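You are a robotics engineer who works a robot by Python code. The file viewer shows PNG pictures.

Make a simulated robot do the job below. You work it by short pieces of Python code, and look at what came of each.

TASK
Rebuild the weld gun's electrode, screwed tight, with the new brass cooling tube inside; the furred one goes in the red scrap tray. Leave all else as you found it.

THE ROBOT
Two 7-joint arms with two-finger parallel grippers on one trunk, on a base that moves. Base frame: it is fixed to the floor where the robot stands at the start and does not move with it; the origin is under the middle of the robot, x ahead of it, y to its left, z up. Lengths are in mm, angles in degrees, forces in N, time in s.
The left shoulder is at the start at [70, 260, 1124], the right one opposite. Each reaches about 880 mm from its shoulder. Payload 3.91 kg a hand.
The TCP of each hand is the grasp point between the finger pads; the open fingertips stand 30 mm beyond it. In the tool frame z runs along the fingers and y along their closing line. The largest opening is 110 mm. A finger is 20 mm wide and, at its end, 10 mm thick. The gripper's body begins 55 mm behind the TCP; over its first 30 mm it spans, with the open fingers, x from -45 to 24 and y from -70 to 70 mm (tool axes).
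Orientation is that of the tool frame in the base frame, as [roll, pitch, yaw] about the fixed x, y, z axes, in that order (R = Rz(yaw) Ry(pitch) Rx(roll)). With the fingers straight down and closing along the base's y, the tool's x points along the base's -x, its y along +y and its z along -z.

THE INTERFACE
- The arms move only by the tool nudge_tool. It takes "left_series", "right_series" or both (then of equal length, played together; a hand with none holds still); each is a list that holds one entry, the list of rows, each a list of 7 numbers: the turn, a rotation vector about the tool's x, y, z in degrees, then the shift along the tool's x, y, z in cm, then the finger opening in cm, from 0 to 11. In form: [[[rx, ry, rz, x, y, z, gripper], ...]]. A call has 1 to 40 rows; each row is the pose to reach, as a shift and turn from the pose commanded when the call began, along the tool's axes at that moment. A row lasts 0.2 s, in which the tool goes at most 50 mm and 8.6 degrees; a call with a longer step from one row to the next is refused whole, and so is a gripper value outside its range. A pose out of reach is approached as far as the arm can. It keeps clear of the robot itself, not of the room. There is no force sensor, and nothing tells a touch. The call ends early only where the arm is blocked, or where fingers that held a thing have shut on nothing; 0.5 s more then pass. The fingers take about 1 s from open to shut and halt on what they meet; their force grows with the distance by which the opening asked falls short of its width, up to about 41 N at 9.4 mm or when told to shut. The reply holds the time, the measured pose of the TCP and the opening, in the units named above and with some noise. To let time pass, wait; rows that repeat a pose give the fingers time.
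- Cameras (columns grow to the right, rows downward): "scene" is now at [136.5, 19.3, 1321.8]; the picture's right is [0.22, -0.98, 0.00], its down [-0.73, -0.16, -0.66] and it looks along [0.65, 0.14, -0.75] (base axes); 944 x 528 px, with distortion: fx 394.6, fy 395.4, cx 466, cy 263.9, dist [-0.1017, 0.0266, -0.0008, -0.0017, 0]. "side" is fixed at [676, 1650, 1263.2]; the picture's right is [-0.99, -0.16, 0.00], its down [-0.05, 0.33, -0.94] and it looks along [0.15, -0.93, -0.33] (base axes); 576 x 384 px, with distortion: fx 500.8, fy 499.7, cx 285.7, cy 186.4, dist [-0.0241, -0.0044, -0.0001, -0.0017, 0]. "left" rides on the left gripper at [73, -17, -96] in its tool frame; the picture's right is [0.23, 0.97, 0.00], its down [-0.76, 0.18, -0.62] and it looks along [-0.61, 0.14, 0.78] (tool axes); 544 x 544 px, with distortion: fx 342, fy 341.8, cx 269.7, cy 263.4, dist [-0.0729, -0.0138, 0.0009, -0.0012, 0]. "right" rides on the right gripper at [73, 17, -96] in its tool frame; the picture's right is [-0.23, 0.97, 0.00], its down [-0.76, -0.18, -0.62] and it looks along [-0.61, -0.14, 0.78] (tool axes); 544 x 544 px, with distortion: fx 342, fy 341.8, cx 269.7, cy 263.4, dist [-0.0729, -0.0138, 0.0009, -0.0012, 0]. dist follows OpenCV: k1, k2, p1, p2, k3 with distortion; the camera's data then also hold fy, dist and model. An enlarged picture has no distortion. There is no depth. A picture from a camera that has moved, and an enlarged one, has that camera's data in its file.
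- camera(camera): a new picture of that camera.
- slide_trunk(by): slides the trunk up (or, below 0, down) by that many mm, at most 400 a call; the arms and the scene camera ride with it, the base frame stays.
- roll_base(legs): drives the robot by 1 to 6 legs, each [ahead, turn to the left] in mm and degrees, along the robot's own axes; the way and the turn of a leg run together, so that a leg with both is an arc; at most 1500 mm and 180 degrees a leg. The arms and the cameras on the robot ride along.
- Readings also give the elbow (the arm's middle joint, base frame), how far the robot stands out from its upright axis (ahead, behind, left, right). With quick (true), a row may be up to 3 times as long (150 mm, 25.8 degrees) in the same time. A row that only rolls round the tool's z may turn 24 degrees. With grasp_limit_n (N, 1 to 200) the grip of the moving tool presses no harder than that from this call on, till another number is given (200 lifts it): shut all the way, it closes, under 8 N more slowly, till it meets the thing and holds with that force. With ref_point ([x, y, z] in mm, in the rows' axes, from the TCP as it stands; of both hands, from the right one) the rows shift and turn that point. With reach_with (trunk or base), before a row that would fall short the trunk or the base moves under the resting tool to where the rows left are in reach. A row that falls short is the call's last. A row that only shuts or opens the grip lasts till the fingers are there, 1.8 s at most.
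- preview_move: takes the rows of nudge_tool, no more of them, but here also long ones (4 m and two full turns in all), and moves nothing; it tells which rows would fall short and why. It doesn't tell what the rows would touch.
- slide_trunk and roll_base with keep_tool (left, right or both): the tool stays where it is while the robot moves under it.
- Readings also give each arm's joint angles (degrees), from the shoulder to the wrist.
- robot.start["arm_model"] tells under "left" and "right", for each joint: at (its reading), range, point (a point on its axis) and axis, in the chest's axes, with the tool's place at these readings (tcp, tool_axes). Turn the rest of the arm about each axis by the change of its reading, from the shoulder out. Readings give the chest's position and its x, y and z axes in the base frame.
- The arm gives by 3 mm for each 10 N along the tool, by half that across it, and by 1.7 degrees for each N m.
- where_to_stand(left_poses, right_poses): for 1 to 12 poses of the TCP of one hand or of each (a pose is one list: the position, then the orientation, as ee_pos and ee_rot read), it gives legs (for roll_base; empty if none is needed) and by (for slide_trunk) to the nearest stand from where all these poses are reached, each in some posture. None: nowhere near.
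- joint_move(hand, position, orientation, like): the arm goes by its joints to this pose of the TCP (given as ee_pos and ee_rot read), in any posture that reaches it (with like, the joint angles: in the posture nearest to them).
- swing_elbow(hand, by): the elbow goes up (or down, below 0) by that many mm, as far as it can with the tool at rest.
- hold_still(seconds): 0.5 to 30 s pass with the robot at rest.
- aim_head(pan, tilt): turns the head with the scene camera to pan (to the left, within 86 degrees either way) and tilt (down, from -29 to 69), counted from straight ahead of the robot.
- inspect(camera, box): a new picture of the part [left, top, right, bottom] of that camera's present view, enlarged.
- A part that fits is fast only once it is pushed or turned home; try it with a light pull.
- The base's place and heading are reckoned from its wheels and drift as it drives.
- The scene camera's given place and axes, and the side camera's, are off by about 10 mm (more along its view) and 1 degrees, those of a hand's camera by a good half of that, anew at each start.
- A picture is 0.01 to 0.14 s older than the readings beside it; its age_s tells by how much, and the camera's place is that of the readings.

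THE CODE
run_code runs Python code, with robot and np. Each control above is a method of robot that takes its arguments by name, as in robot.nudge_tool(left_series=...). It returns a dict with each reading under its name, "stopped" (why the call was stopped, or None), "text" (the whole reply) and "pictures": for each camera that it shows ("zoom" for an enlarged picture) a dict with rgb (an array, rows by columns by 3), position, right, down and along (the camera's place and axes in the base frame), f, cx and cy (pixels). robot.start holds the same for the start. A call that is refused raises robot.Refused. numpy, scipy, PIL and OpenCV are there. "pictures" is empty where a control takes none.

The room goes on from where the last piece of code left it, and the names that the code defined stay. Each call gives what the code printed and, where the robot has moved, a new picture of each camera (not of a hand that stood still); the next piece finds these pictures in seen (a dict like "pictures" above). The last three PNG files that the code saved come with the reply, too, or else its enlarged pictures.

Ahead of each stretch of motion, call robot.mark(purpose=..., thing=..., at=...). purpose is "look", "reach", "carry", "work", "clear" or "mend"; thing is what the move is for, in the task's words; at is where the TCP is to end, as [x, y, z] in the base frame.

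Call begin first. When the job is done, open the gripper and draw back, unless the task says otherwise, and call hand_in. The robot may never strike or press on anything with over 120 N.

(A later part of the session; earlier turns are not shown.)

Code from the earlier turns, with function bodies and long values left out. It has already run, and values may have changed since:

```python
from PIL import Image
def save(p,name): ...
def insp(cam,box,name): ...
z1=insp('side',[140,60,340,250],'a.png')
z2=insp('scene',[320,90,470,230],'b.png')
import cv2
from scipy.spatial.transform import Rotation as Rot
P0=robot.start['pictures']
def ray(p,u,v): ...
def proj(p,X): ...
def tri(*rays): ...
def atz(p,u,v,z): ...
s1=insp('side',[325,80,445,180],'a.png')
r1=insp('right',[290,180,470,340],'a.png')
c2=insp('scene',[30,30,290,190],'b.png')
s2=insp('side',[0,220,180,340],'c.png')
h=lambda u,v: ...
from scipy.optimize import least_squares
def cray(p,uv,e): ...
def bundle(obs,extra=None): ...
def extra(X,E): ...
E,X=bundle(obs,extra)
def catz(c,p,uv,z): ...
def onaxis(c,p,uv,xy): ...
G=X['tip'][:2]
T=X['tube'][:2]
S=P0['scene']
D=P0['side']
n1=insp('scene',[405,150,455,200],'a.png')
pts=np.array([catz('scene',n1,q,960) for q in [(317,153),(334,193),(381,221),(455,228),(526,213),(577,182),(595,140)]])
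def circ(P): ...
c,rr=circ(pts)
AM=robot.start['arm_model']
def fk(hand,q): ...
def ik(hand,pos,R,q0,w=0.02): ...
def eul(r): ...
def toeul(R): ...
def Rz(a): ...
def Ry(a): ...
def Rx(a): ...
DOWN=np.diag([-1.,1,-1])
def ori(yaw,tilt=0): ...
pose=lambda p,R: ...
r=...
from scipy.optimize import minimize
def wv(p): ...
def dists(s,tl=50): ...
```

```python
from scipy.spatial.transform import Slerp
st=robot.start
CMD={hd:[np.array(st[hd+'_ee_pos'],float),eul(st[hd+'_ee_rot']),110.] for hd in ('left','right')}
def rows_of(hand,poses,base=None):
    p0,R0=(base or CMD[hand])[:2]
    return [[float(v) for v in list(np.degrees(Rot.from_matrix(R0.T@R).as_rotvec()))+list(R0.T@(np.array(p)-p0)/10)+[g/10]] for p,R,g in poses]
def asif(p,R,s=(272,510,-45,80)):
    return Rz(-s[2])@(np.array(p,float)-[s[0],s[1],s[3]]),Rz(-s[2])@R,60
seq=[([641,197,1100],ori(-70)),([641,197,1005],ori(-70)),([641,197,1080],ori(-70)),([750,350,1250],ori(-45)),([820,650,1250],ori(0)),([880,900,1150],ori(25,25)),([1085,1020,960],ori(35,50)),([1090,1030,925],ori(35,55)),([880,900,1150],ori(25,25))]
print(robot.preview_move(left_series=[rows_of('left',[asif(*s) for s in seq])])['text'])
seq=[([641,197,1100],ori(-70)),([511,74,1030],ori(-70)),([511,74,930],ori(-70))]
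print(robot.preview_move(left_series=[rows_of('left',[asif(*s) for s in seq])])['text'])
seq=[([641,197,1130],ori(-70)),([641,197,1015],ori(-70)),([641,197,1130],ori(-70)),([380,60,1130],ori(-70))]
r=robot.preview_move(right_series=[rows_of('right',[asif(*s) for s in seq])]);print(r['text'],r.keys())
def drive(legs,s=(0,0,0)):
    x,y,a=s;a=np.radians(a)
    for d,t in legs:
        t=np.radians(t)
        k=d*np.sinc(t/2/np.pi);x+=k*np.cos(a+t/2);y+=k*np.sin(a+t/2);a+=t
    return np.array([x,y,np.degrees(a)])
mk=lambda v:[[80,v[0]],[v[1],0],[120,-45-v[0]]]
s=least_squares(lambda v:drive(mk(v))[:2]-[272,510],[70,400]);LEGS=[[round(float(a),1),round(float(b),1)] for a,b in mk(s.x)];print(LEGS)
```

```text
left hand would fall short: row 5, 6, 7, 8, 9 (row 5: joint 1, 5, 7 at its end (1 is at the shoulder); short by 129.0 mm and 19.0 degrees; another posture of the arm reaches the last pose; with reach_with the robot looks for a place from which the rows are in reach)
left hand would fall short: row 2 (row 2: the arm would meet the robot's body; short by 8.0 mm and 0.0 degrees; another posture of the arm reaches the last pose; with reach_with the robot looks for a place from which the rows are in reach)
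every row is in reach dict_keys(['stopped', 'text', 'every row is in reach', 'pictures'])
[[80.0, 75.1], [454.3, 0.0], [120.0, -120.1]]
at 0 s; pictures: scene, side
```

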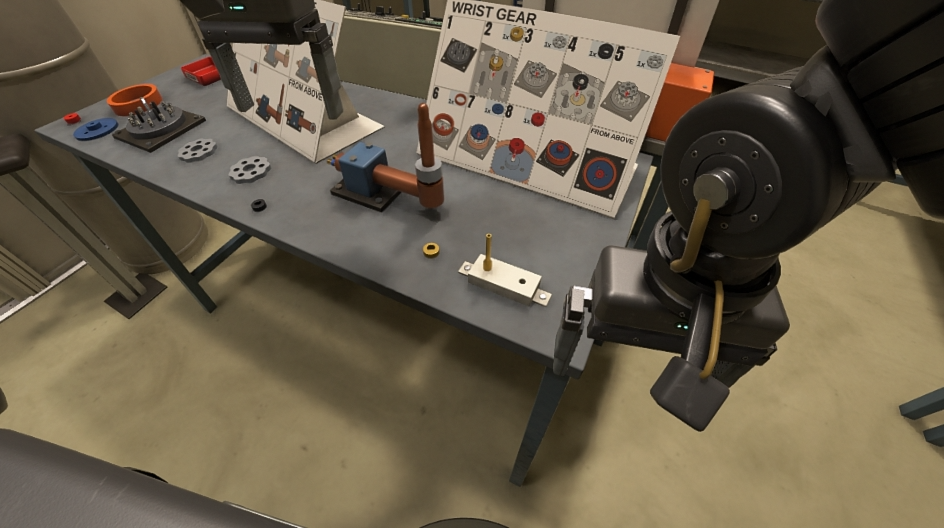

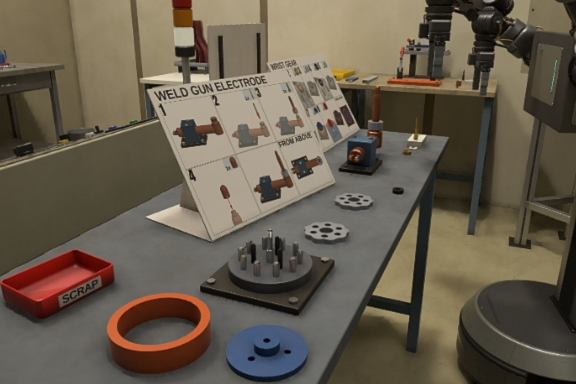

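```python
rng=np.random.default_rng(0)
def sols(hand,p,R,s=(272,510,-45,80),n=40):
    pp,RR,_=asif(p,R,s);pp=pp-[0,0,1124]
    lo,hi=np.array(AM[hand]['range']).T;out=[]
    for i in range(n):
        q,e=ik(hand,pp,RR,rng.uniform(lo,hi),w=0.002)
        if e<1: out.append(np.r_[q,fk(hand,q)[2][3]])
    out=np.array(out)
    return out[np.argsort(out[:,-1])] if len(out) else out
np.set_printoptions(precision=0,linewidth=150)
for n,p,R in [('gun',[641,197,1005],ori(-70)),('stand',[511,74,930],ori(-70)),('mid',[820,650,1200],ori(-30)),('tray',[1090,1030,925],ori(35,55))]:
    o=sols('left',p,R);print(n);print(o[::max(1,len(o)//9)])
np.set_printoptions(precision=1)
```

```text
gun
[[ 104.    6.  -97.   99.  -83.   13.  158.  439.  272.   88.]
 [ 105.    6.  -98.   99.  -82.   13.  158.  438.  272.   92.]
 [ 105.    6.  -98.   99.  -81.   14.  158.  437.  272.   94.]
 [ 108.    6. -102.  100.  -77.   15.  159.  434.  270.  108.]
 [ 108.    6. -102.  100.  -77.   15.  159.  433.  269.  109.]
 [ 110.    5. -106.  101.  -73.   17.  160.  429.  267.  122.]
 [ 112.    5. -109.  101.  -69.   18.  161.  425.  263.  134.]]
stand
[[  93.  -23.  -97.   60.  -84.    7.  148.  406.   84.   14.]
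 [  93.  -23.  -97.   60.  -84.    7.  148.  406.   84.   14.]
 [  93.  -23.  -97.   60.  -84.    7.  148.  406.   84.   14.]
 [  93.  -23.  -97.   60.  -84.    7.  148.  406.   84.   14.]
 [  93.  -23.  -97.   60.  -84.    7.  148.  406.   84.   14.]
 [  93.  -23.  -97.   60.  -84.    7.  148.  406.   84.   14.]
 [  93.  -23.  -97.   60.  -84.    7.  148.  406.   84.   14.]
 [  93.  -23.  -98.   60.  -84.    7.  148.  406.   84.   14.]
 [  94.  -23.  -99.   60.  -83.    8.  148.  406.   84.   17.]
 [  94.  -23. -100.   61.  -82.    9.  149.  406.   84.   20.]]
mid
[[127.  -6.  69. 126.  84.  44. 155. 365. 250. 239.]
 [ 12. 128.  10. 126. -83.  44. 143.  48. 553. 240.]
 [ 12. 129.   9. 126. -83.  44. 143.  48. 552. 242.]
 [ 13. 130.   8. 126. -81.  44. 143.  46. 549. 245.]
 [130.  -7.  72. 126.  80.  44. 155. 356. 245. 249.]
 [134.  -8.  78. 126.  73.  45. 155. 337. 237. 269.]
 [ 14. 138.  -2. 127. -69.  45. 144.  35. 515. 279.]
 [142.  -9.  88. 127.  60.  45. 154. 302. 230. 299.]
 [147.  -9.  94. 127.  53.  46. 153. 280. 230. 315.]
 [170.  -1. 125. 127.  13.  47. 150. 153. 277. 370.]]
tray
[[  11.   36.   75.   79.    7.  -62.   -7.  135.  507. -281.]
 [  -6.   41.   69.   79.  -12.  -61.   30.   52.  530. -267.]
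 [  29.   35.   82.   78.   22.  -57.  -41.  218.  500. -254.]
 [ -16.   45.   66.   78.  -21.  -58.   50.   12.  548. -241.]
 [ -29.   51.   62.   78.  -28.  -54.   72.  -24.  571. -196.]
 [ -64.   66.   57.   78.  -29.  -41.  112.  -43.  615.  -73.]
 [  96.   50.  119.   79.   20.  -32. -132.  294.  567.    7.]
 [  41.  104.  -90.   79.  -18.  -30.  150.   31.  635.   46.]
 [ -66.  123.  -55.   79.   11.  -28. -152.  244.  592.   58.]
 [ 118.   59.  126.   79.    9.  -27. -155.  233.  597.   65.]
 [ -44.  115.  -53.   79.    2.  -26. -170.  178.  614.   84.]
 [ -42.  114.  -53.   79.    1.  -26. -172.  171.  616.   85.]]
at 0 s; pictures: none, as the robot has not moved
```

```python
PRE={}
for hd in AM:
    m=AM[hd];ax=np.array(m['axis']);ax/=np.linalg.norm(ax,axis=1)[:,None]
    PRE[hd]=(np.array(m['at']),np.array(m['point']),ax,np.array(m['tcp']),np.array(m['tool_axes']).T,*np.array(m['range']).T)
def fkJ(hand,q):
    at,pt,ax,tcp,TA,lo,hi=PRE[hand];R=np.eye(3);t=np.zeros(3);P=np.zeros((7,3));A=np.zeros((7,3))
    for i in range(7):
        P[i]=R@pt[i]+t;A[i]=R@ax[i]
        Ri=cv2.Rodrigues(ax[i]*np.radians(q[i]-at[i]))[0]
        t=R@(pt[i]-Ri@pt[i])+t;R=R@Ri
    p=R@tcp+t
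    return p,R@TA,np.r_[np.cross(A,p-P).T,200*A.T]*np.pi/180,P
def ikm(hand,p,R,q,it=60,gain=1.0):
    lo,hi=PRE[hand][5:];q=np.array(q,float)
    for k in range(it):
        pq,Rq,J,P=fkJ(hand,q)
        e=np.r_[p-pq,200*cv2.Rodrigues(R@Rq.T)[0].ravel()]
        Jp=J.T@np.linalg.inv(J@J.T+0.02*np.eye(6))
        g=np.exp(np.clip(-(q-lo)/8,-50,3))-np.exp(np.clip(-(hi-q)/8,-50,3));g[6]=0
        n=(np.eye(7)-Jp@J)@g*20*gain*(k<it-3);n*=min(1,2/max(1e-9,abs(n).max()))
        d=Jp@e;d*=min(1,15/max(1e-9,abs(d).max()))
        q=q+d+n
    pq,Rq,J,P=fkJ(hand,q)
    return q,np.linalg.norm(p-pq),np.minimum(q-lo,hi-q)[:6].min(),P
def track(hand,seq,s,q=None,n=8):
    q=np.array(AM[hand]['at']) if q is None else q;out=[]
    p0,R0,_,_=fkJ(hand,q)
    for p,R in seq:
        pp,RR,_=asif(p,R,s);pp=pp-[0,0,1124];sl=Slerp([0,1],Rot.from_matrix([R0,RR]));mm=99
        for t in np.linspace(0,1,n+1)[1:]:
            q,e,m,P=ikm(hand,p0+(pp-p0)*t,sl(t).as_matrix(),q,it=12);mm=min(mm,m)
        out.append((q.copy(),e,m,mm,Rz(s[2])@P[3]+[s[0],s[1],1124+s[3]]));p0,R0=pp,RR
    return out
np.set_printoptions(precision=0)
for s in [(272,510,-45,80),(272,510,-45,160),(280,530,-55,80),(280,530,-55,150),(290,560,-65,80),(290,560,-65,150)]:
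    print(s,dists([s[0],s[1],s[2],1124+s[3]]))
    for nm,o in zip(['gun','stand'],track('left',[([641,197,1005],ori(-70)),([511,74,930],ori(-70))],s)): print('  L',nm,o[0],round(o[1]),round(o[2]),o[4])
    for nm,o in zip(['gunhi','gun'],track('right',[([641,197,1120],ori(-70)),([641,197,1015],ori(-70))],s)): print('  R',nm,o[0],round(o[1]),round(o[2]),o[4])
```

```text
(272, 510, -45, 80) [576. 570. 510. 523. 467.]
  L gun [ 119.    2. -120.  103.  -56.   22.  165.] 0 25 [ 736.  396. 1374.]
  L stand [ 102.  -24. -113.   67.  -68.   21.  158.] 0 -1 [ 610.  284. 1263.]
  R gunhi [ 131.   -8. -116.   88.  -58.   42. -146.] 0 15 [ 398.  132. 1439.]
  R gun [ 118.   -8. -116.   91.  -58.   27. -144.] 0 15 [ 431.  100. 1367.]
(272, 510, -45, 160) [592. 599. 516. 511. 475.]
  L gun [ 108.    1. -121.  101.  -57.   13.  163.] 0 24 [ 751.  374. 1388.]
  L stand [  89.  -25. -113.   59.  -70.   11.  151.] 0 -2 [ 607.  279. 1269.]
  R gunhi [ 122.   -8. -116.   91.  -58.   31. -144.] 0 15 [ 424.  107. 1467.]
  R gun [ 107.   -9. -117.   89.  -60.   17. -146.] 0 14 [ 452.   86. 1380.]
(280, 530, -55, 80) [554. 560. 549. 561. 438.]
  L gun [ 120.   11. -121.  110.  -57.   19.  171.] 0 26 [ 765.  376. 1376.]
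  L stand [ 105.  -15. -118.   76.  -62.   21.  168.] 0 8 [ 634.  264. 1282.]
  R gunhi [ 131.  -18. -116.   76.  -59.   47. -157.] 0 5 [ 383.  181. 1422.]
  R gun [ 116.  -18. -114.   78.  -63.   31. -157.] 0 5 [ 408.  143. 1347.]
(280, 530, -55, 150) [568. 585. 553. 551. 444.]
  L gun [ 110.   11. -122.  108.  -58.   10.  170.] 0 25 [ 776.  354. 1388.]
  L stand [  95.  -15. -118.   71.  -64.   13.  163.] 0 8 [ 635.  256. 1288.]
  R gunhi [ 121.  -18. -115.   78.  -61.   36. -156.] 0 5 [ 400.  155. 1446.]
  R gun [ 106.  -18. -114.   76.  -65.   21. -159.] 0 5 [ 422.  129. 1358.]
(290, 560, -65, 80) [540. 553. 588. 600. 418.]
  L gun [ 120.   20. -123.  115.  -59.   17.  176.] 0 24 [ 787.  358. 1373.]
  L stand [ 106.   -6. -121.   82.  -60.   20.  174.] 0 17 [ 649.  249. 1291.]
  R gunhi [ 132.  -29. -122.   63.  -54.   56. -166.] 0 -6 [ 376.  250. 1404.]
  R gun [ 115.  -29. -115.   63.  -65.   36. -171.] 0 -6 [ 394.  206. 1327.]
(290, 560, -65, 150) [555. 578. 592. 590. 425.]
  L gun [ 110.   20. -123.  113.  -59.    8.  175.] 0 24 [ 796.  335. 1386.]
  L stand [  96.   -7. -121.   76.  -61.   13.  170.] 0 16 [ 649.  240. 1299.]
  R gunhi [ 121.  -29. -117.   63.  -62.   43. -169.] 0 -6 [ 389.  219. 1425.]
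  R gun [ 104.  -29. -114.   59.  -69.   26. -175.] 0 -6 [ 404.  192. 1336.]
at 0 s; pictures: none, as the robot has not moved
```

```python
for s in [(275,500,-42,130),(285,530,-45,150)]:
  print(s,dists([s[0],s[1],s[2],1124+s[3]]))
  for yw,tl in [(-80,25),(-110,25)]:
    for nm,o in zip(['gun','stand'],track('left',[([641,197,1005],ori(yw,tl)),([511,74,930],ori(yw,tl))],s)): print('  L',yw,nm,o[0],round(o[1]),round(o[2]),o[4])
  for nm,o in zip(['gunhi','gun'],track('right',[([641,197,1120],ori(-70)),([641,197,1015],ori(-70))],s)): print('  R',nm,o[0],round(o[1]),round(o[2]),o[4])
  for yw,tl in [(35,45),(10,45),(-20,50)]:
    seq=[([641,197,1080],ori(-90,25)),([850,350,1230],ori(-50,25)),([960,620,1230],ori(-20,30)),([1000,930,1200],ori(yw,40)),([1080,1030,1050],ori(yw,tl)),([1090,1035,930],ori(yw,tl))]
    for sq,o in zip(seq,track('left',seq,s)): print('  T',yw,sq[0],o[0],round(o[1]),round(o[2]),round(o[3]),o[4])
    print(robot.preview_move(left_series=[rows_of('left',[asif(*q,s) for q in seq])])['text'])
```

```text
(275, 500, -42, 130) [587. 589. 494. 496. 474.]
  L -80 gun [ 109.    8. -117.  120.  -51.  -18.  159.] 0 24 [ 787.  424. 1367.]
  L -80 stand [  90.  -16. -106.   88.  -63.  -23.  154.] 0 7 [ 677.  311. 1243.]
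  L -110 gun [ 106.   16. -115.  116.  -43.   -7.  119.] 0 28 [ 821.  463. 1343.]
  L -110 stand [  89.   -9. -107.   89.  -52.  -13.  118.] 0 14 [ 714.  332. 1240.]
  R gunhi [ 126.   -5. -116.   95.  -57.   33. -140.] 0 18 [ 424.   98. 1464.]
  R gun [ 112.   -6. -117.   95.  -58.   19. -140.] 0 17 [ 459.   75. 1383.]
  T 35 [641, 197, 1080] [ 119.   12. -114.  121.  -48.   -6.  149.] 0 23 15 [ 786.  462. 1424.]
  T 35 [850, 350, 1230] [ 143.   39. -123.  117.  -65.   14.  158.] 0 19 19 [ 797.  673. 1491.]
  T 35 [960, 620, 1230] [ 170.   72. -140.  118.  -90.    4.  148.] 0 -6 -6 [ 773.  878. 1382.]
  T 35 [1000, 930, 1200] [  97.   99.  -56.   95. -116.  -36.  157.] 0 -32 -41 [ 726.  952. 1267.]
  T 35 [1080, 1030, 1050] [ 43. 108. -70.  78. -41. -19. 143.] 0 39 -16 [ 709.  956. 1326.]
  T 35 [1090, 1035, 930] [ 39.  97. -85.  68. -24. -18. 147.] 0 50 40 [ 751.  932. 1266.]
left hand would fall short: row 3, 4, 5, 6 (row 3: joint 1, 5 at its end (1 is at the shoulder); short by 31.0 mm and 3.0 degrees; another posture of the arm reaches the last pose; with reach_with the robot looks for a place from which the rows are in reach)
  T 10 [641, 197, 1080] [ 119.   12. -114.  121.  -48.   -6.  149.] 0 23 15 [ 786.  462. 1424.]
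  T 10 [850, 350, 1230] [ 143.   39. -123.  117.  -65.   14.  158.] 0 19 19 [ 797.  673. 1491.]
  T 10 [960, 620, 1230] [ 170.   72. -140.  118.  -90.    4.  148.] 0 -6 -6 [ 773.  878. 1382.]
  T 10 [1000, 930, 1200] [ 84. 112. -52.  97. -89. -17. 123.] 0 -5 -34 [ 654.  993. 1285.]
  T 10 [1080, 1030, 1050] [ 70. 112. -89.  75. -32.  -3. 110.] 0 35 14 [ 667.  986. 1293.]
  T 10 [1090, 1035, 930] [  71.  101. -118.   65.   -7.   -0.  121.] 0 29 29 [ 718.  958. 1255.]
left hand would fall short: row 3, 4, 5, 6 (row 3: joint 1, 5 at its end (1 is at the shoulder); short by 31.0 mm and 3.0 degrees; another posture of the arm reaches the last pose; with reach_with the robot looks for a place from which the rows are in reach)
  T -20 [641, 197, 1080] [ 119.   12. -114.  121.  -48.   -6.  149.] 0 23 15 [ 786.  462. 1424.]
  T -20 [850, 350, 1230] [ 143.   39. -123.  117.  -65.   14.  158.] 0 19 19 [ 797.  673. 1491.]
  T -20 [960, 620, 1230] [ 170.   72. -140.  118.  -90.    4.  148.] 0 -6 -6 [ 773.  878. 1382.]
  T -20 [1000, 930, 1200] [ 77. 118. -54.  88. -74.   9.  88.] 0 10 -30 [ 624. 1002. 1306.]
  T -20 [1080, 1030, 1050] [ 86. 110. -98.  58. -32.  28.  76.] 0 37 21 [ 668.  987. 1257.]
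  T -20 [1090, 1035, 930] [ 132.  107. -143.   39.  -31.   32.   63.] 0 4 4 [ 708.  954. 1173.]
left hand would fall short: row 3, 4, 5, 6 (row 3: joint 1, 5 at its end (1 is at the shoulder); short by 31.0 mm and 3.0 degrees; another posture of the arm reaches the last pose; with reach_with the robot looks for a place from which the rows are in reach)
(285, 530, -45, 150) [609. 575. 505. 502. 489.]
  L -80 gun [ 106.    7. -118.  116.  -52.  -20.  160.] 0 28 [ 791.  418. 1367.]
  L -80 stand [  85.  -16. -105.   81.  -63.  -24.  150.] 0 7 [ 673.  320. 1238.]
  L -110 gun [ 103.   15. -116.  113.  -43.   -9.  120.] 0 31 [ 827.  455. 1346.]
  L -110 stand [  86.  -10. -106.   83.  -51.  -13.  115.] 0 13 [ 709.  338. 1239.]
  R gunhi [ 123.   -5. -117.   94.  -57.   31. -145.] 0 18 [ 421.  113. 1467.]
  R gun [ 109.   -6. -118.   92.  -59.   18. -147.] 0 17 [ 450.   91. 1383.]
  T 35 [641, 197, 1080] [ 116.   11. -115.  118.  -49.   -8.  150.] 0 26 15 [ 793.  452. 1427.]
  T 35 [850, 350, 1230] [ 141.   39. -123.  119.  -64.   10.  163.] 0 20 20 [ 820.  667. 1505.]
  T 35 [960, 620, 1230] [ 170.   74. -141.  124.  -92.    2.  156.] 0 -8 -8 [ 803.  887. 1391.]
  T 35 [1000, 930, 1200] [  84.  106.  -53.  105. -110.  -30.  164.] 0 -26 -43 [ 723.  983. 1301.]
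  T 35 [1080, 1030, 1050] [ 45. 111. -78.  85. -37. -22. 149.] 0 36 -8 [ 725.  972. 1355.]
  T 35 [1090, 1035, 930] [ 41.  98. -94.  74. -20. -22. 154.] 0 49 37 [ 773.  945. 1292.]
left hand would fall short: row 3, 4, 5, 6 (row 3: joint 1, 3, 5 at its end (1 is at the shoulder); short by 35.0 mm and 4.0 degrees; another posture of the arm reaches the last pose; with reach_with the robot looks for a place from which the rows are in reach)
  T 10 [641, 197, 1080] [ 116.   11. -115.  118.  -49.   -8.  150.] 0 26 15 [ 793.  452. 1427.]
  T 10 [850, 350, 1230] [ 141.   39. -123.  119.  -64.   10.  163.] 0 20 20 [ 820.  667. 1505.]
  T 10 [960, 620, 1230] [ 170.   74. -141.  124.  -92.    2.  156.] 0 -8 -8 [ 803.  887. 1391.]
  T 10 [1000, 930, 1200] [ 79. 120. -57. 107. -81. -15. 130.] 0 3 -36 [ 647. 1018. 1323.]
  T 10 [1080, 1030, 1050] [ 75. 116. -96.  82. -30.  -8. 112.] 0 31 19 [ 671. 1011. 1307.]
  T 10 [1090, 1035, 930] [  78.  105. -126.   71.   -5.   -6.  121.] 0 21 21 [ 728.  981. 1272.]
left hand would fall short: row 3, 4, 5, 6 (row 3: joint 1, 3, 5 at its end (1 is at the shoulder); short by 35.0 mm and 4.0 degrees; another posture of the arm reaches the last pose; with reach_with the robot looks for a place from which the rows are in reach)
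  T -20 [641, 197, 1080] [ 116.   11. -115.  118.  -49.   -8.  150.] 0 26 15 [ 793.  452. 1427.]
  T -20 [850, 350, 1230] [ 141.   39. -123.  119.  -64.   10.  163.] 0 20 20 [ 820.  667. 1505.]
  T -20 [960, 620, 1230] [ 170.   74. -141.  124.  -92.    2.  156.] 0 -8 -8 [ 803.  887. 1391.]
  T -20 [1000, 930, 1200] [ 76. 125. -62.  97. -65.   9.  95.] 0 19 -31 [ 615. 1026. 1337.]
  T -20 [1080, 1030, 1050] [  92.  117. -102.   66.  -32.   22.   76.] 0 30 21 [ 662. 1016. 1263.]
  T -20 [1090, 1035, 930] [ 124.  115. -133.   49.  -29.   25.   63.] 0 14 14 [ 696.  987. 1180.]
left hand would fall short: row 3, 4, 5, 6 (row 3: joint 1, 3, 5 at its end (1 is at the shoulder); short by 35.0 mm and 4.0 degrees; another posture of the arm reaches the last pose; with reach_with the robot looks for a place from which the rows are in reach)
at 0 s; pictures: scene, side
```

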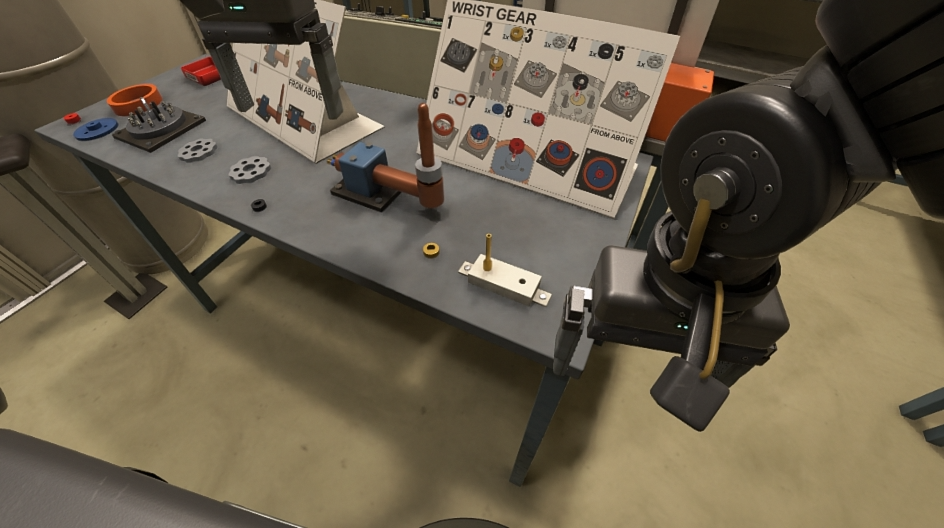

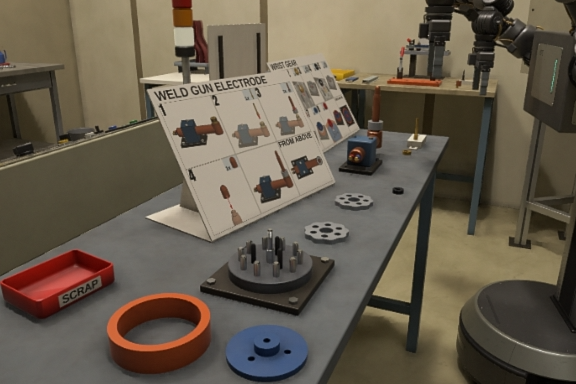

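```python
s=(280,520,-45,150)
seq=[([641,197,1080],ori(-110,25)),([800,300,1215],ori(-90,30)),([940,560,1225],ori(-65,35)),([1020,830,1215],ori(-35,40)),([1075,1000,1130],ori(-5,42)),([1090,1035,1020],ori(5,45)),([1090,1035,930],ori(5,45))]
for sq,o in zip(seq,track('left',seq,s)): print('  T',sq[0],o[0],round(o[1]),round(o[2]),round(o[3]),o[4])
print(robot.preview_move(left_series=[rows_of('left',[asif(*q,s) for q in seq+seq[::-1][1:]])])['text'])
```

```text
T [641, 197, 1080] [ 114.   17. -114.  117.  -44.   -1.  125.] 0 27 15 [ 817.  471. 1410.]
  T [800, 300, 1215] [ 130.   45. -112.  119.  -55.   12.  125.] 0 25 23 [ 849.  667. 1451.]
  T [940, 560, 1225] [ 153.   85. -118.  119.  -84.   12.  107.] 0 0 0 [ 807.  891. 1322.]
  T [1020, 830, 1215] [ 61. 121. -53.  99. -57.  17.  94.] 0 26 -10 [ 653.  994. 1373.]
  T [1075, 1000, 1130] [ 67. 118. -77.  78. -43.   8.  99.] 0 29 25 [ 661.  998. 1340.]
  T [1090, 1035, 1020] [  79.  113. -104.   73.  -24.    0.  106.] 0 34 29 [ 683.  994. 1290.]
  T [1090, 1035, 930] [  82.  105. -131.   66.   -2.    2.  117.] 0 16 16 [ 723.  971. 1264.]
left hand would fall short: row 4, 5, 6, 7, 8, 9, 10, 11 (row 4: joint 1, 5 at its end (1 is at the shoulder); short by 269.0 mm and 30.0 degrees; another posture of the arm reaches the last pose; with reach_with the robot looks for a place from which the rows are in reach)
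at 0 s; pictures: scene, side
```

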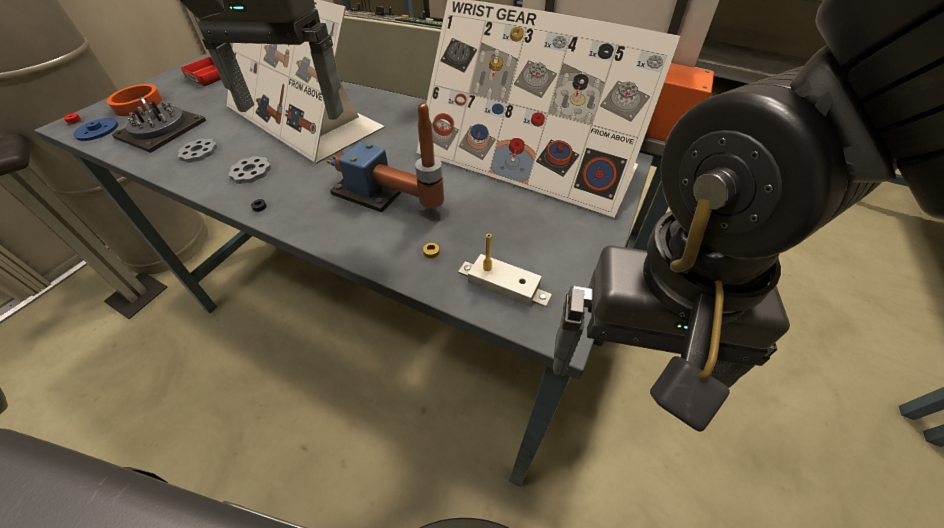

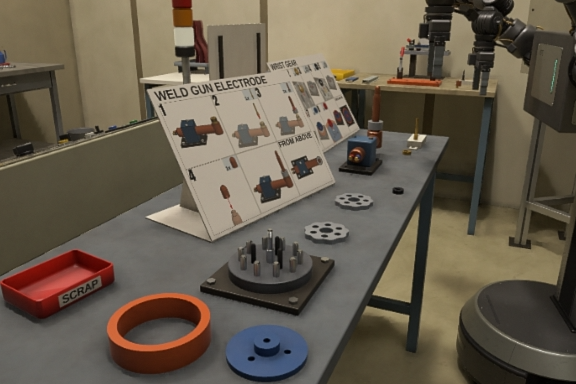

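```python
from scipy.interpolate import CubicSpline,PchipInterpolator
def wfk(hand,q,s):
    p,R,_,P=fkJ(hand,q);c=np.array([s[0],s[1],1124+s[3]]);return Rz(s[2])@p+c,Rz(s[2])@R
s=(280,520,-45,170)
qa=track('left',[([641,197,1080],ori(-110,25))],s)[0][0]
for mid in ([[112,50,-95,112,-42,0,120],[98,88,-80,100,-38,0,115],[85,110,-85,82,-32,0,110]],):
    Q=CubicSpline(range(6),[qa]+mid+[[79,113,-104,73,-24,0,106],[80,105,-131,66,-2,2,117]])(np.linspace(0,5,16))
    seq=[wfk('left',q,s) for q in Q]
    for (p,R),q in zip(seq,Q): print(p,'tilt',round(np.degrees(np.arccos(-R[2,2]))),'head',round(np.degrees(np.arctan2(R[1,2],R[0,2]))),'yz',round(R[2,1],2),q)
    print(robot.preview_move(left_series=[rows_of('left',[asif(*q,s) for q in seq+seq[::-1][1:]])])['text'])
```

```text
[ 641.  197. 1080.] tilt 25 head -110 yz -0.0 [ 111.   17. -114.  116.  -44.   -4.  123.]
[ 683.  182. 1154.] tilt 35 head -105 yz -0.0 [ 114.   26. -109.  116.  -44.   -2.  123.]
[ 744.  187. 1221.] tilt 45 head -100 yz -0.05 [ 114.   37. -102.  114.  -43.   -1.  121.]
[ 828.  220. 1274.] tilt 56 head -93 yz -0.13 [112.  50. -95. 112. -42.   0. 120.]
[ 926.  288. 1303.] tilt 64 head -83 yz -0.21 [108.  63. -88. 109. -41.   0. 118.]
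[1022.  390. 1305.] tilt 69 head -70 yz -0.29 [103.  76. -83. 105. -40.   0. 117.]
[1097.  515. 1285.] tilt 70 head -55 yz -0.34 [ 98.  88. -80. 100. -38.   0. 115.]
[1144.  649. 1251.] tilt 67 head -41 yz -0.36 [ 93.  98. -79.  94. -36.  -0. 113.]
[1160.  776. 1211.] tilt 63 head -28 yz -0.33 [ 89. 105. -81.  88. -34.  -0. 112.]
[1152.  882. 1169.] tilt 59 head -16 yz -0.26 [ 85. 110. -85.  82. -32.   0. 110.]
[1132.  957. 1127.] tilt 54 head -7 yz -0.17 [ 82. 113. -90.  78. -30.  -0. 108.]
[1110. 1004. 1084.] tilt 49 head 0 yz -0.08 [ 80. 114. -97.  75. -27.  -0. 107.]
[1091. 1031. 1041.] tilt 45 head 5 yz -0.0 [  79.  113. -104.   73.  -24.    0.  106.]
[1079. 1042. 1001.] tilt 42 head 7 yz 0.04 [  79.  111. -112.   71.  -19.    0.  107.]
[1074. 1045.  967.] tilt 42 head 8 yz 0.05 [  79.  108. -121.   69.  -12.    1.  111.]
[1081. 1042.  947.] tilt 44 head 6 yz 0.02 [  80.  105. -131.   66.   -2.    2.  117.]
every row is in reach
at 0 s; pictures: scene, side
```

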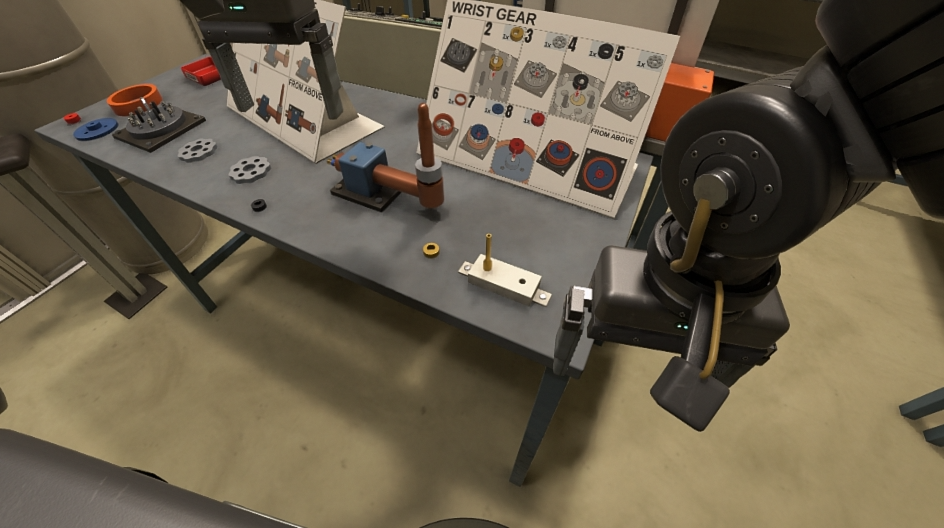

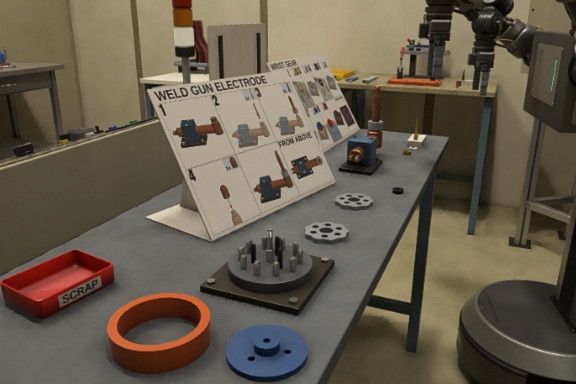

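```python
np.set_printoptions(precision=1)
sl=least_squares(lambda v:drive(mk(v),(0,0,0))[:2]-[280,520],[70,400]);LEGS=[[round(float(a),1),round(float(b),1)] for a,b in mk(sl.x)];print(LEGS)
robot.mark(purpose='reach',thing="weld gun's electrode",at=[431,241,1201])
r=robot.slide_trunk(by=160);print(r['stopped'])
r=robot.roll_base(legs=LEGS);print(r['text'])
last=r
```

```text
[[80.0, 74.5], [466.5, 0.0], [120.0, -119.5]]
None
t: 13.6
left_ee_pos: [865.8, 394.1, 1300.4]
left_ee_rot: [-180.0, 0.0, 135.9]
left_width: 110.0
left_joint angles: [143.2, 30.8, -126.5, 94.2, -83.9, 43.2, 141.0]
left_elbow: [792.0, 631.3, 1546.2]
right_ee_pos: [442.4, 245.7, 1201.4]
right_ee_rot: [180.0, -0.1, 135.7]
right_width: 110.0
right_joint angles: [125.0, 14.5, -83.1, 139.9, -71.3, 32.8, -136.9]
right_elbow: [328.9, 31.3, 1502.7]
trunk travel left (down, up): [-795.0, 145.0]
robot x, y, heading: [290.7, 520.6, -44.1]
stands out: [558.0, 284.0, 516.0, 399.0]
chest position: [288.2, 521.9, 1284.6]
chest axes: [[0.7178, -0.6963, 0.0002], [0.6963, 0.7178, -0.0005], [0.0002, 0.0006, 1.0]]
head pan, tilt: [12.6, 48.4]
at 14 s; pictures: scene, right, left, side
```

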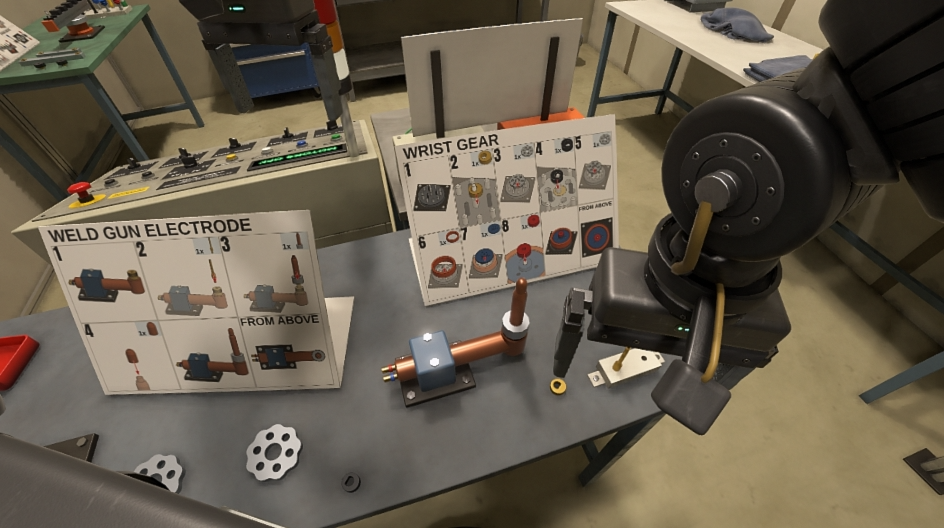

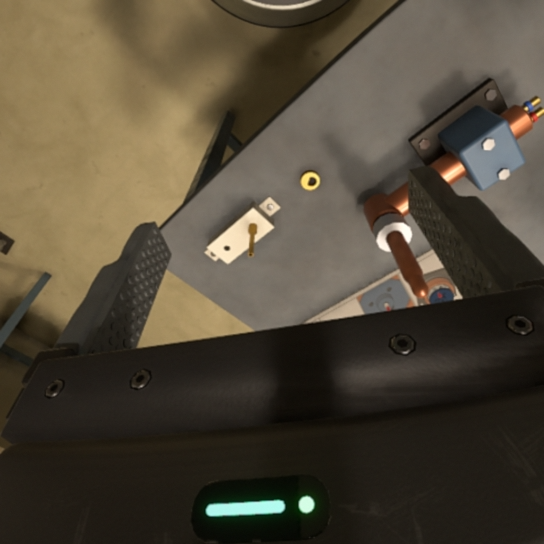

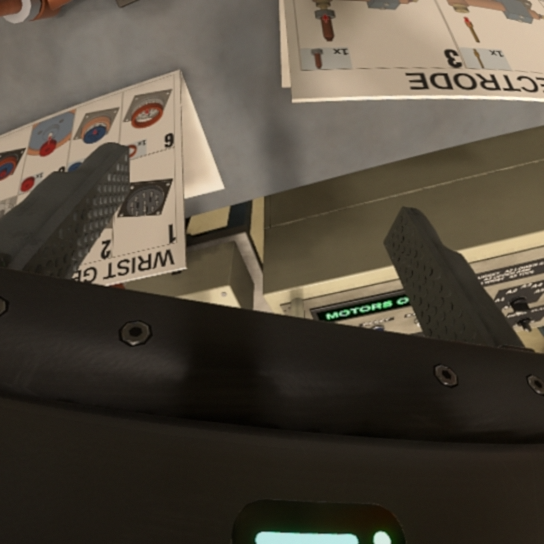

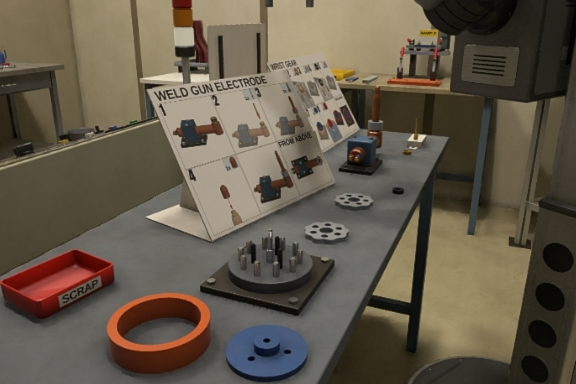

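```python
P1=dict(seen)
def insp2(cam,box,name,k=2):
    p=insp(cam,box,name);im=Image.open(name);im.resize((im.width*k,im.height*k),Image.LANCZOS).save(name);return p
sA=insp('scene',[380,265,670,420],'a.png')
rA=insp2('right',[340,60,544,310],'b.png')
rB=insp2('right',[190,150,330,290],'c.png')
```

```text
at 14 s; pictures: a.png, b.png, c.png
```

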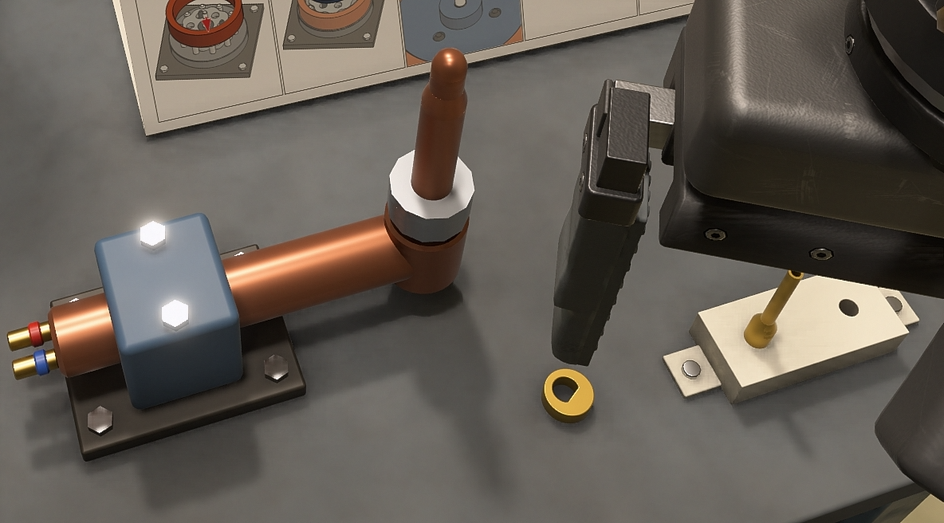

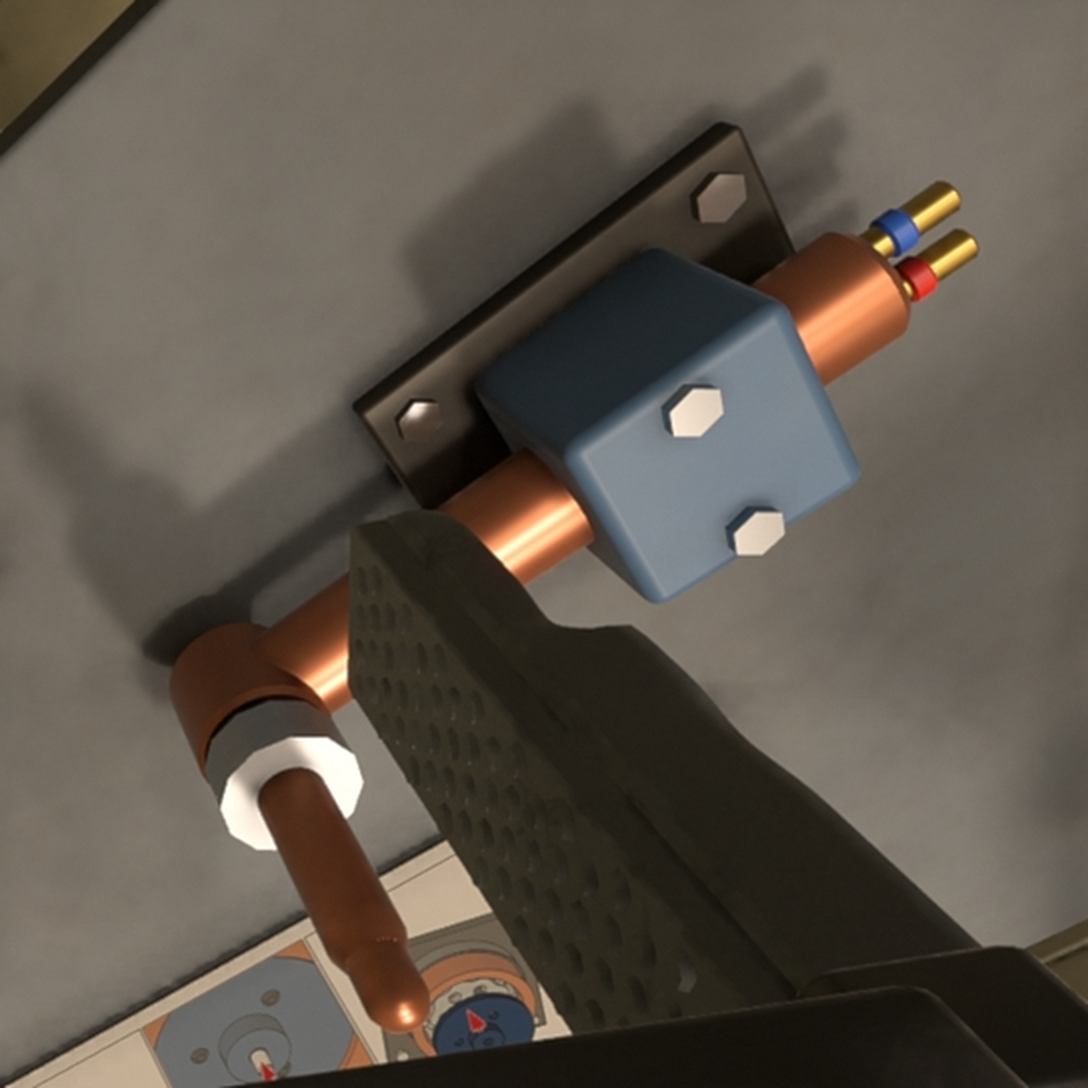

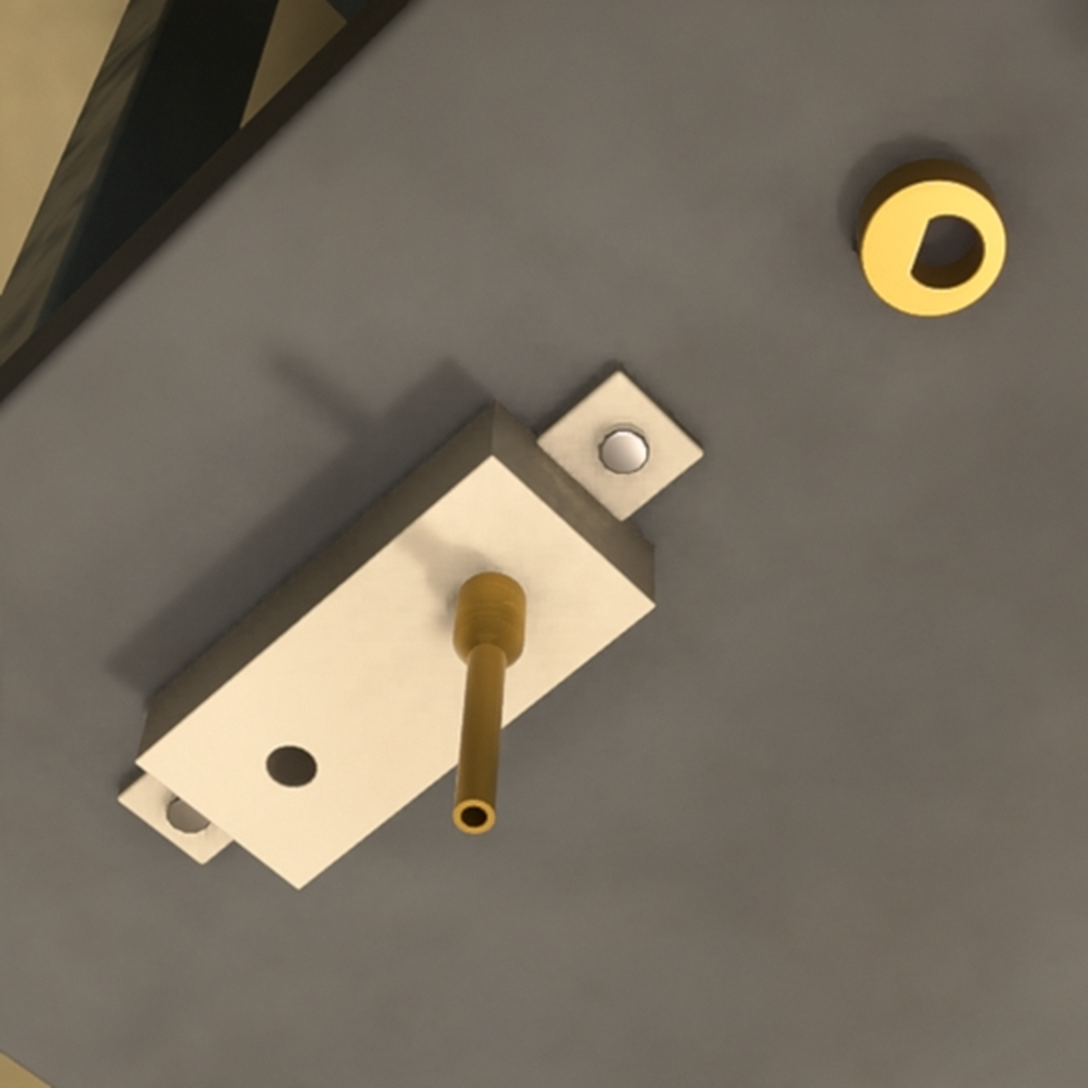

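```python
fR1=insp('right',[105,200,195,290],'t.png');fR2=insp('right',[380,150,470,240],'t.png')
fL1=insp('left',[70,125,160,215],'t.png');fL2=insp('left',[360,190,450,280],'t.png')
import os;os.remove('t.png')
def pair(a,b,name,k=1.5):
    im=Image.fromarray(np.hstack([a['rgb'],b['rgb']]));im=im.point(lambda v:min(255,int(255*(v/255)**0.6)));im.save(name)
pair(fR1,fR2,'a.png');pair(fL1,fL2,'b.png')
for p in (P1['right'],rA,rB,fR1,fR2): print(p['position'],p['along']*100,p['f'],p['cx'],p['cy'])
for hd,ps in (('right',(fR1,fR2)),('left',(fL1,fL2))):
    for p,sg in zip(ps,(-1,1)):
        print(hd,[proj(p,np.array(last[hd+'_ee_pos'])+eul(last[hd+'_ee_rot'])@[x,55*sg,30]) for x in (10,-10)])
```

```text
[ 402.8  310.1 1297.8] [ 33.8 -52.4 -78.2] 342.0 269.7 263.4
[ 402.8  310.1 1297.8] [ 33.8 -52.4 -78.2] 660.5 -98.2 448.1
[ 402.8  310.1 1297.8] [ 33.8 -52.4 -78.2] 1311.9 309.5 441.2
[ 402.8  310.1 1297.8] [ 33.8 -52.4 -78.2] 1998.6 982.1 382.5
[ 402.8  310.1 1297.8] [ 33.8 -52.4 -78.2] 1900.3 -618.7 666.9
right [array([202.1, 142.6]), array([317.8, 351.3])]
right [array([ 95.2, 134. ]), array([ 94. , 379.2])]
left [array([398.8, 258.3]), array([403. , 508.8])]
left [array([219.9, 194. ]), array([106.5, 402.4])]
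at 14 s; pictures: a.png, b.png
```

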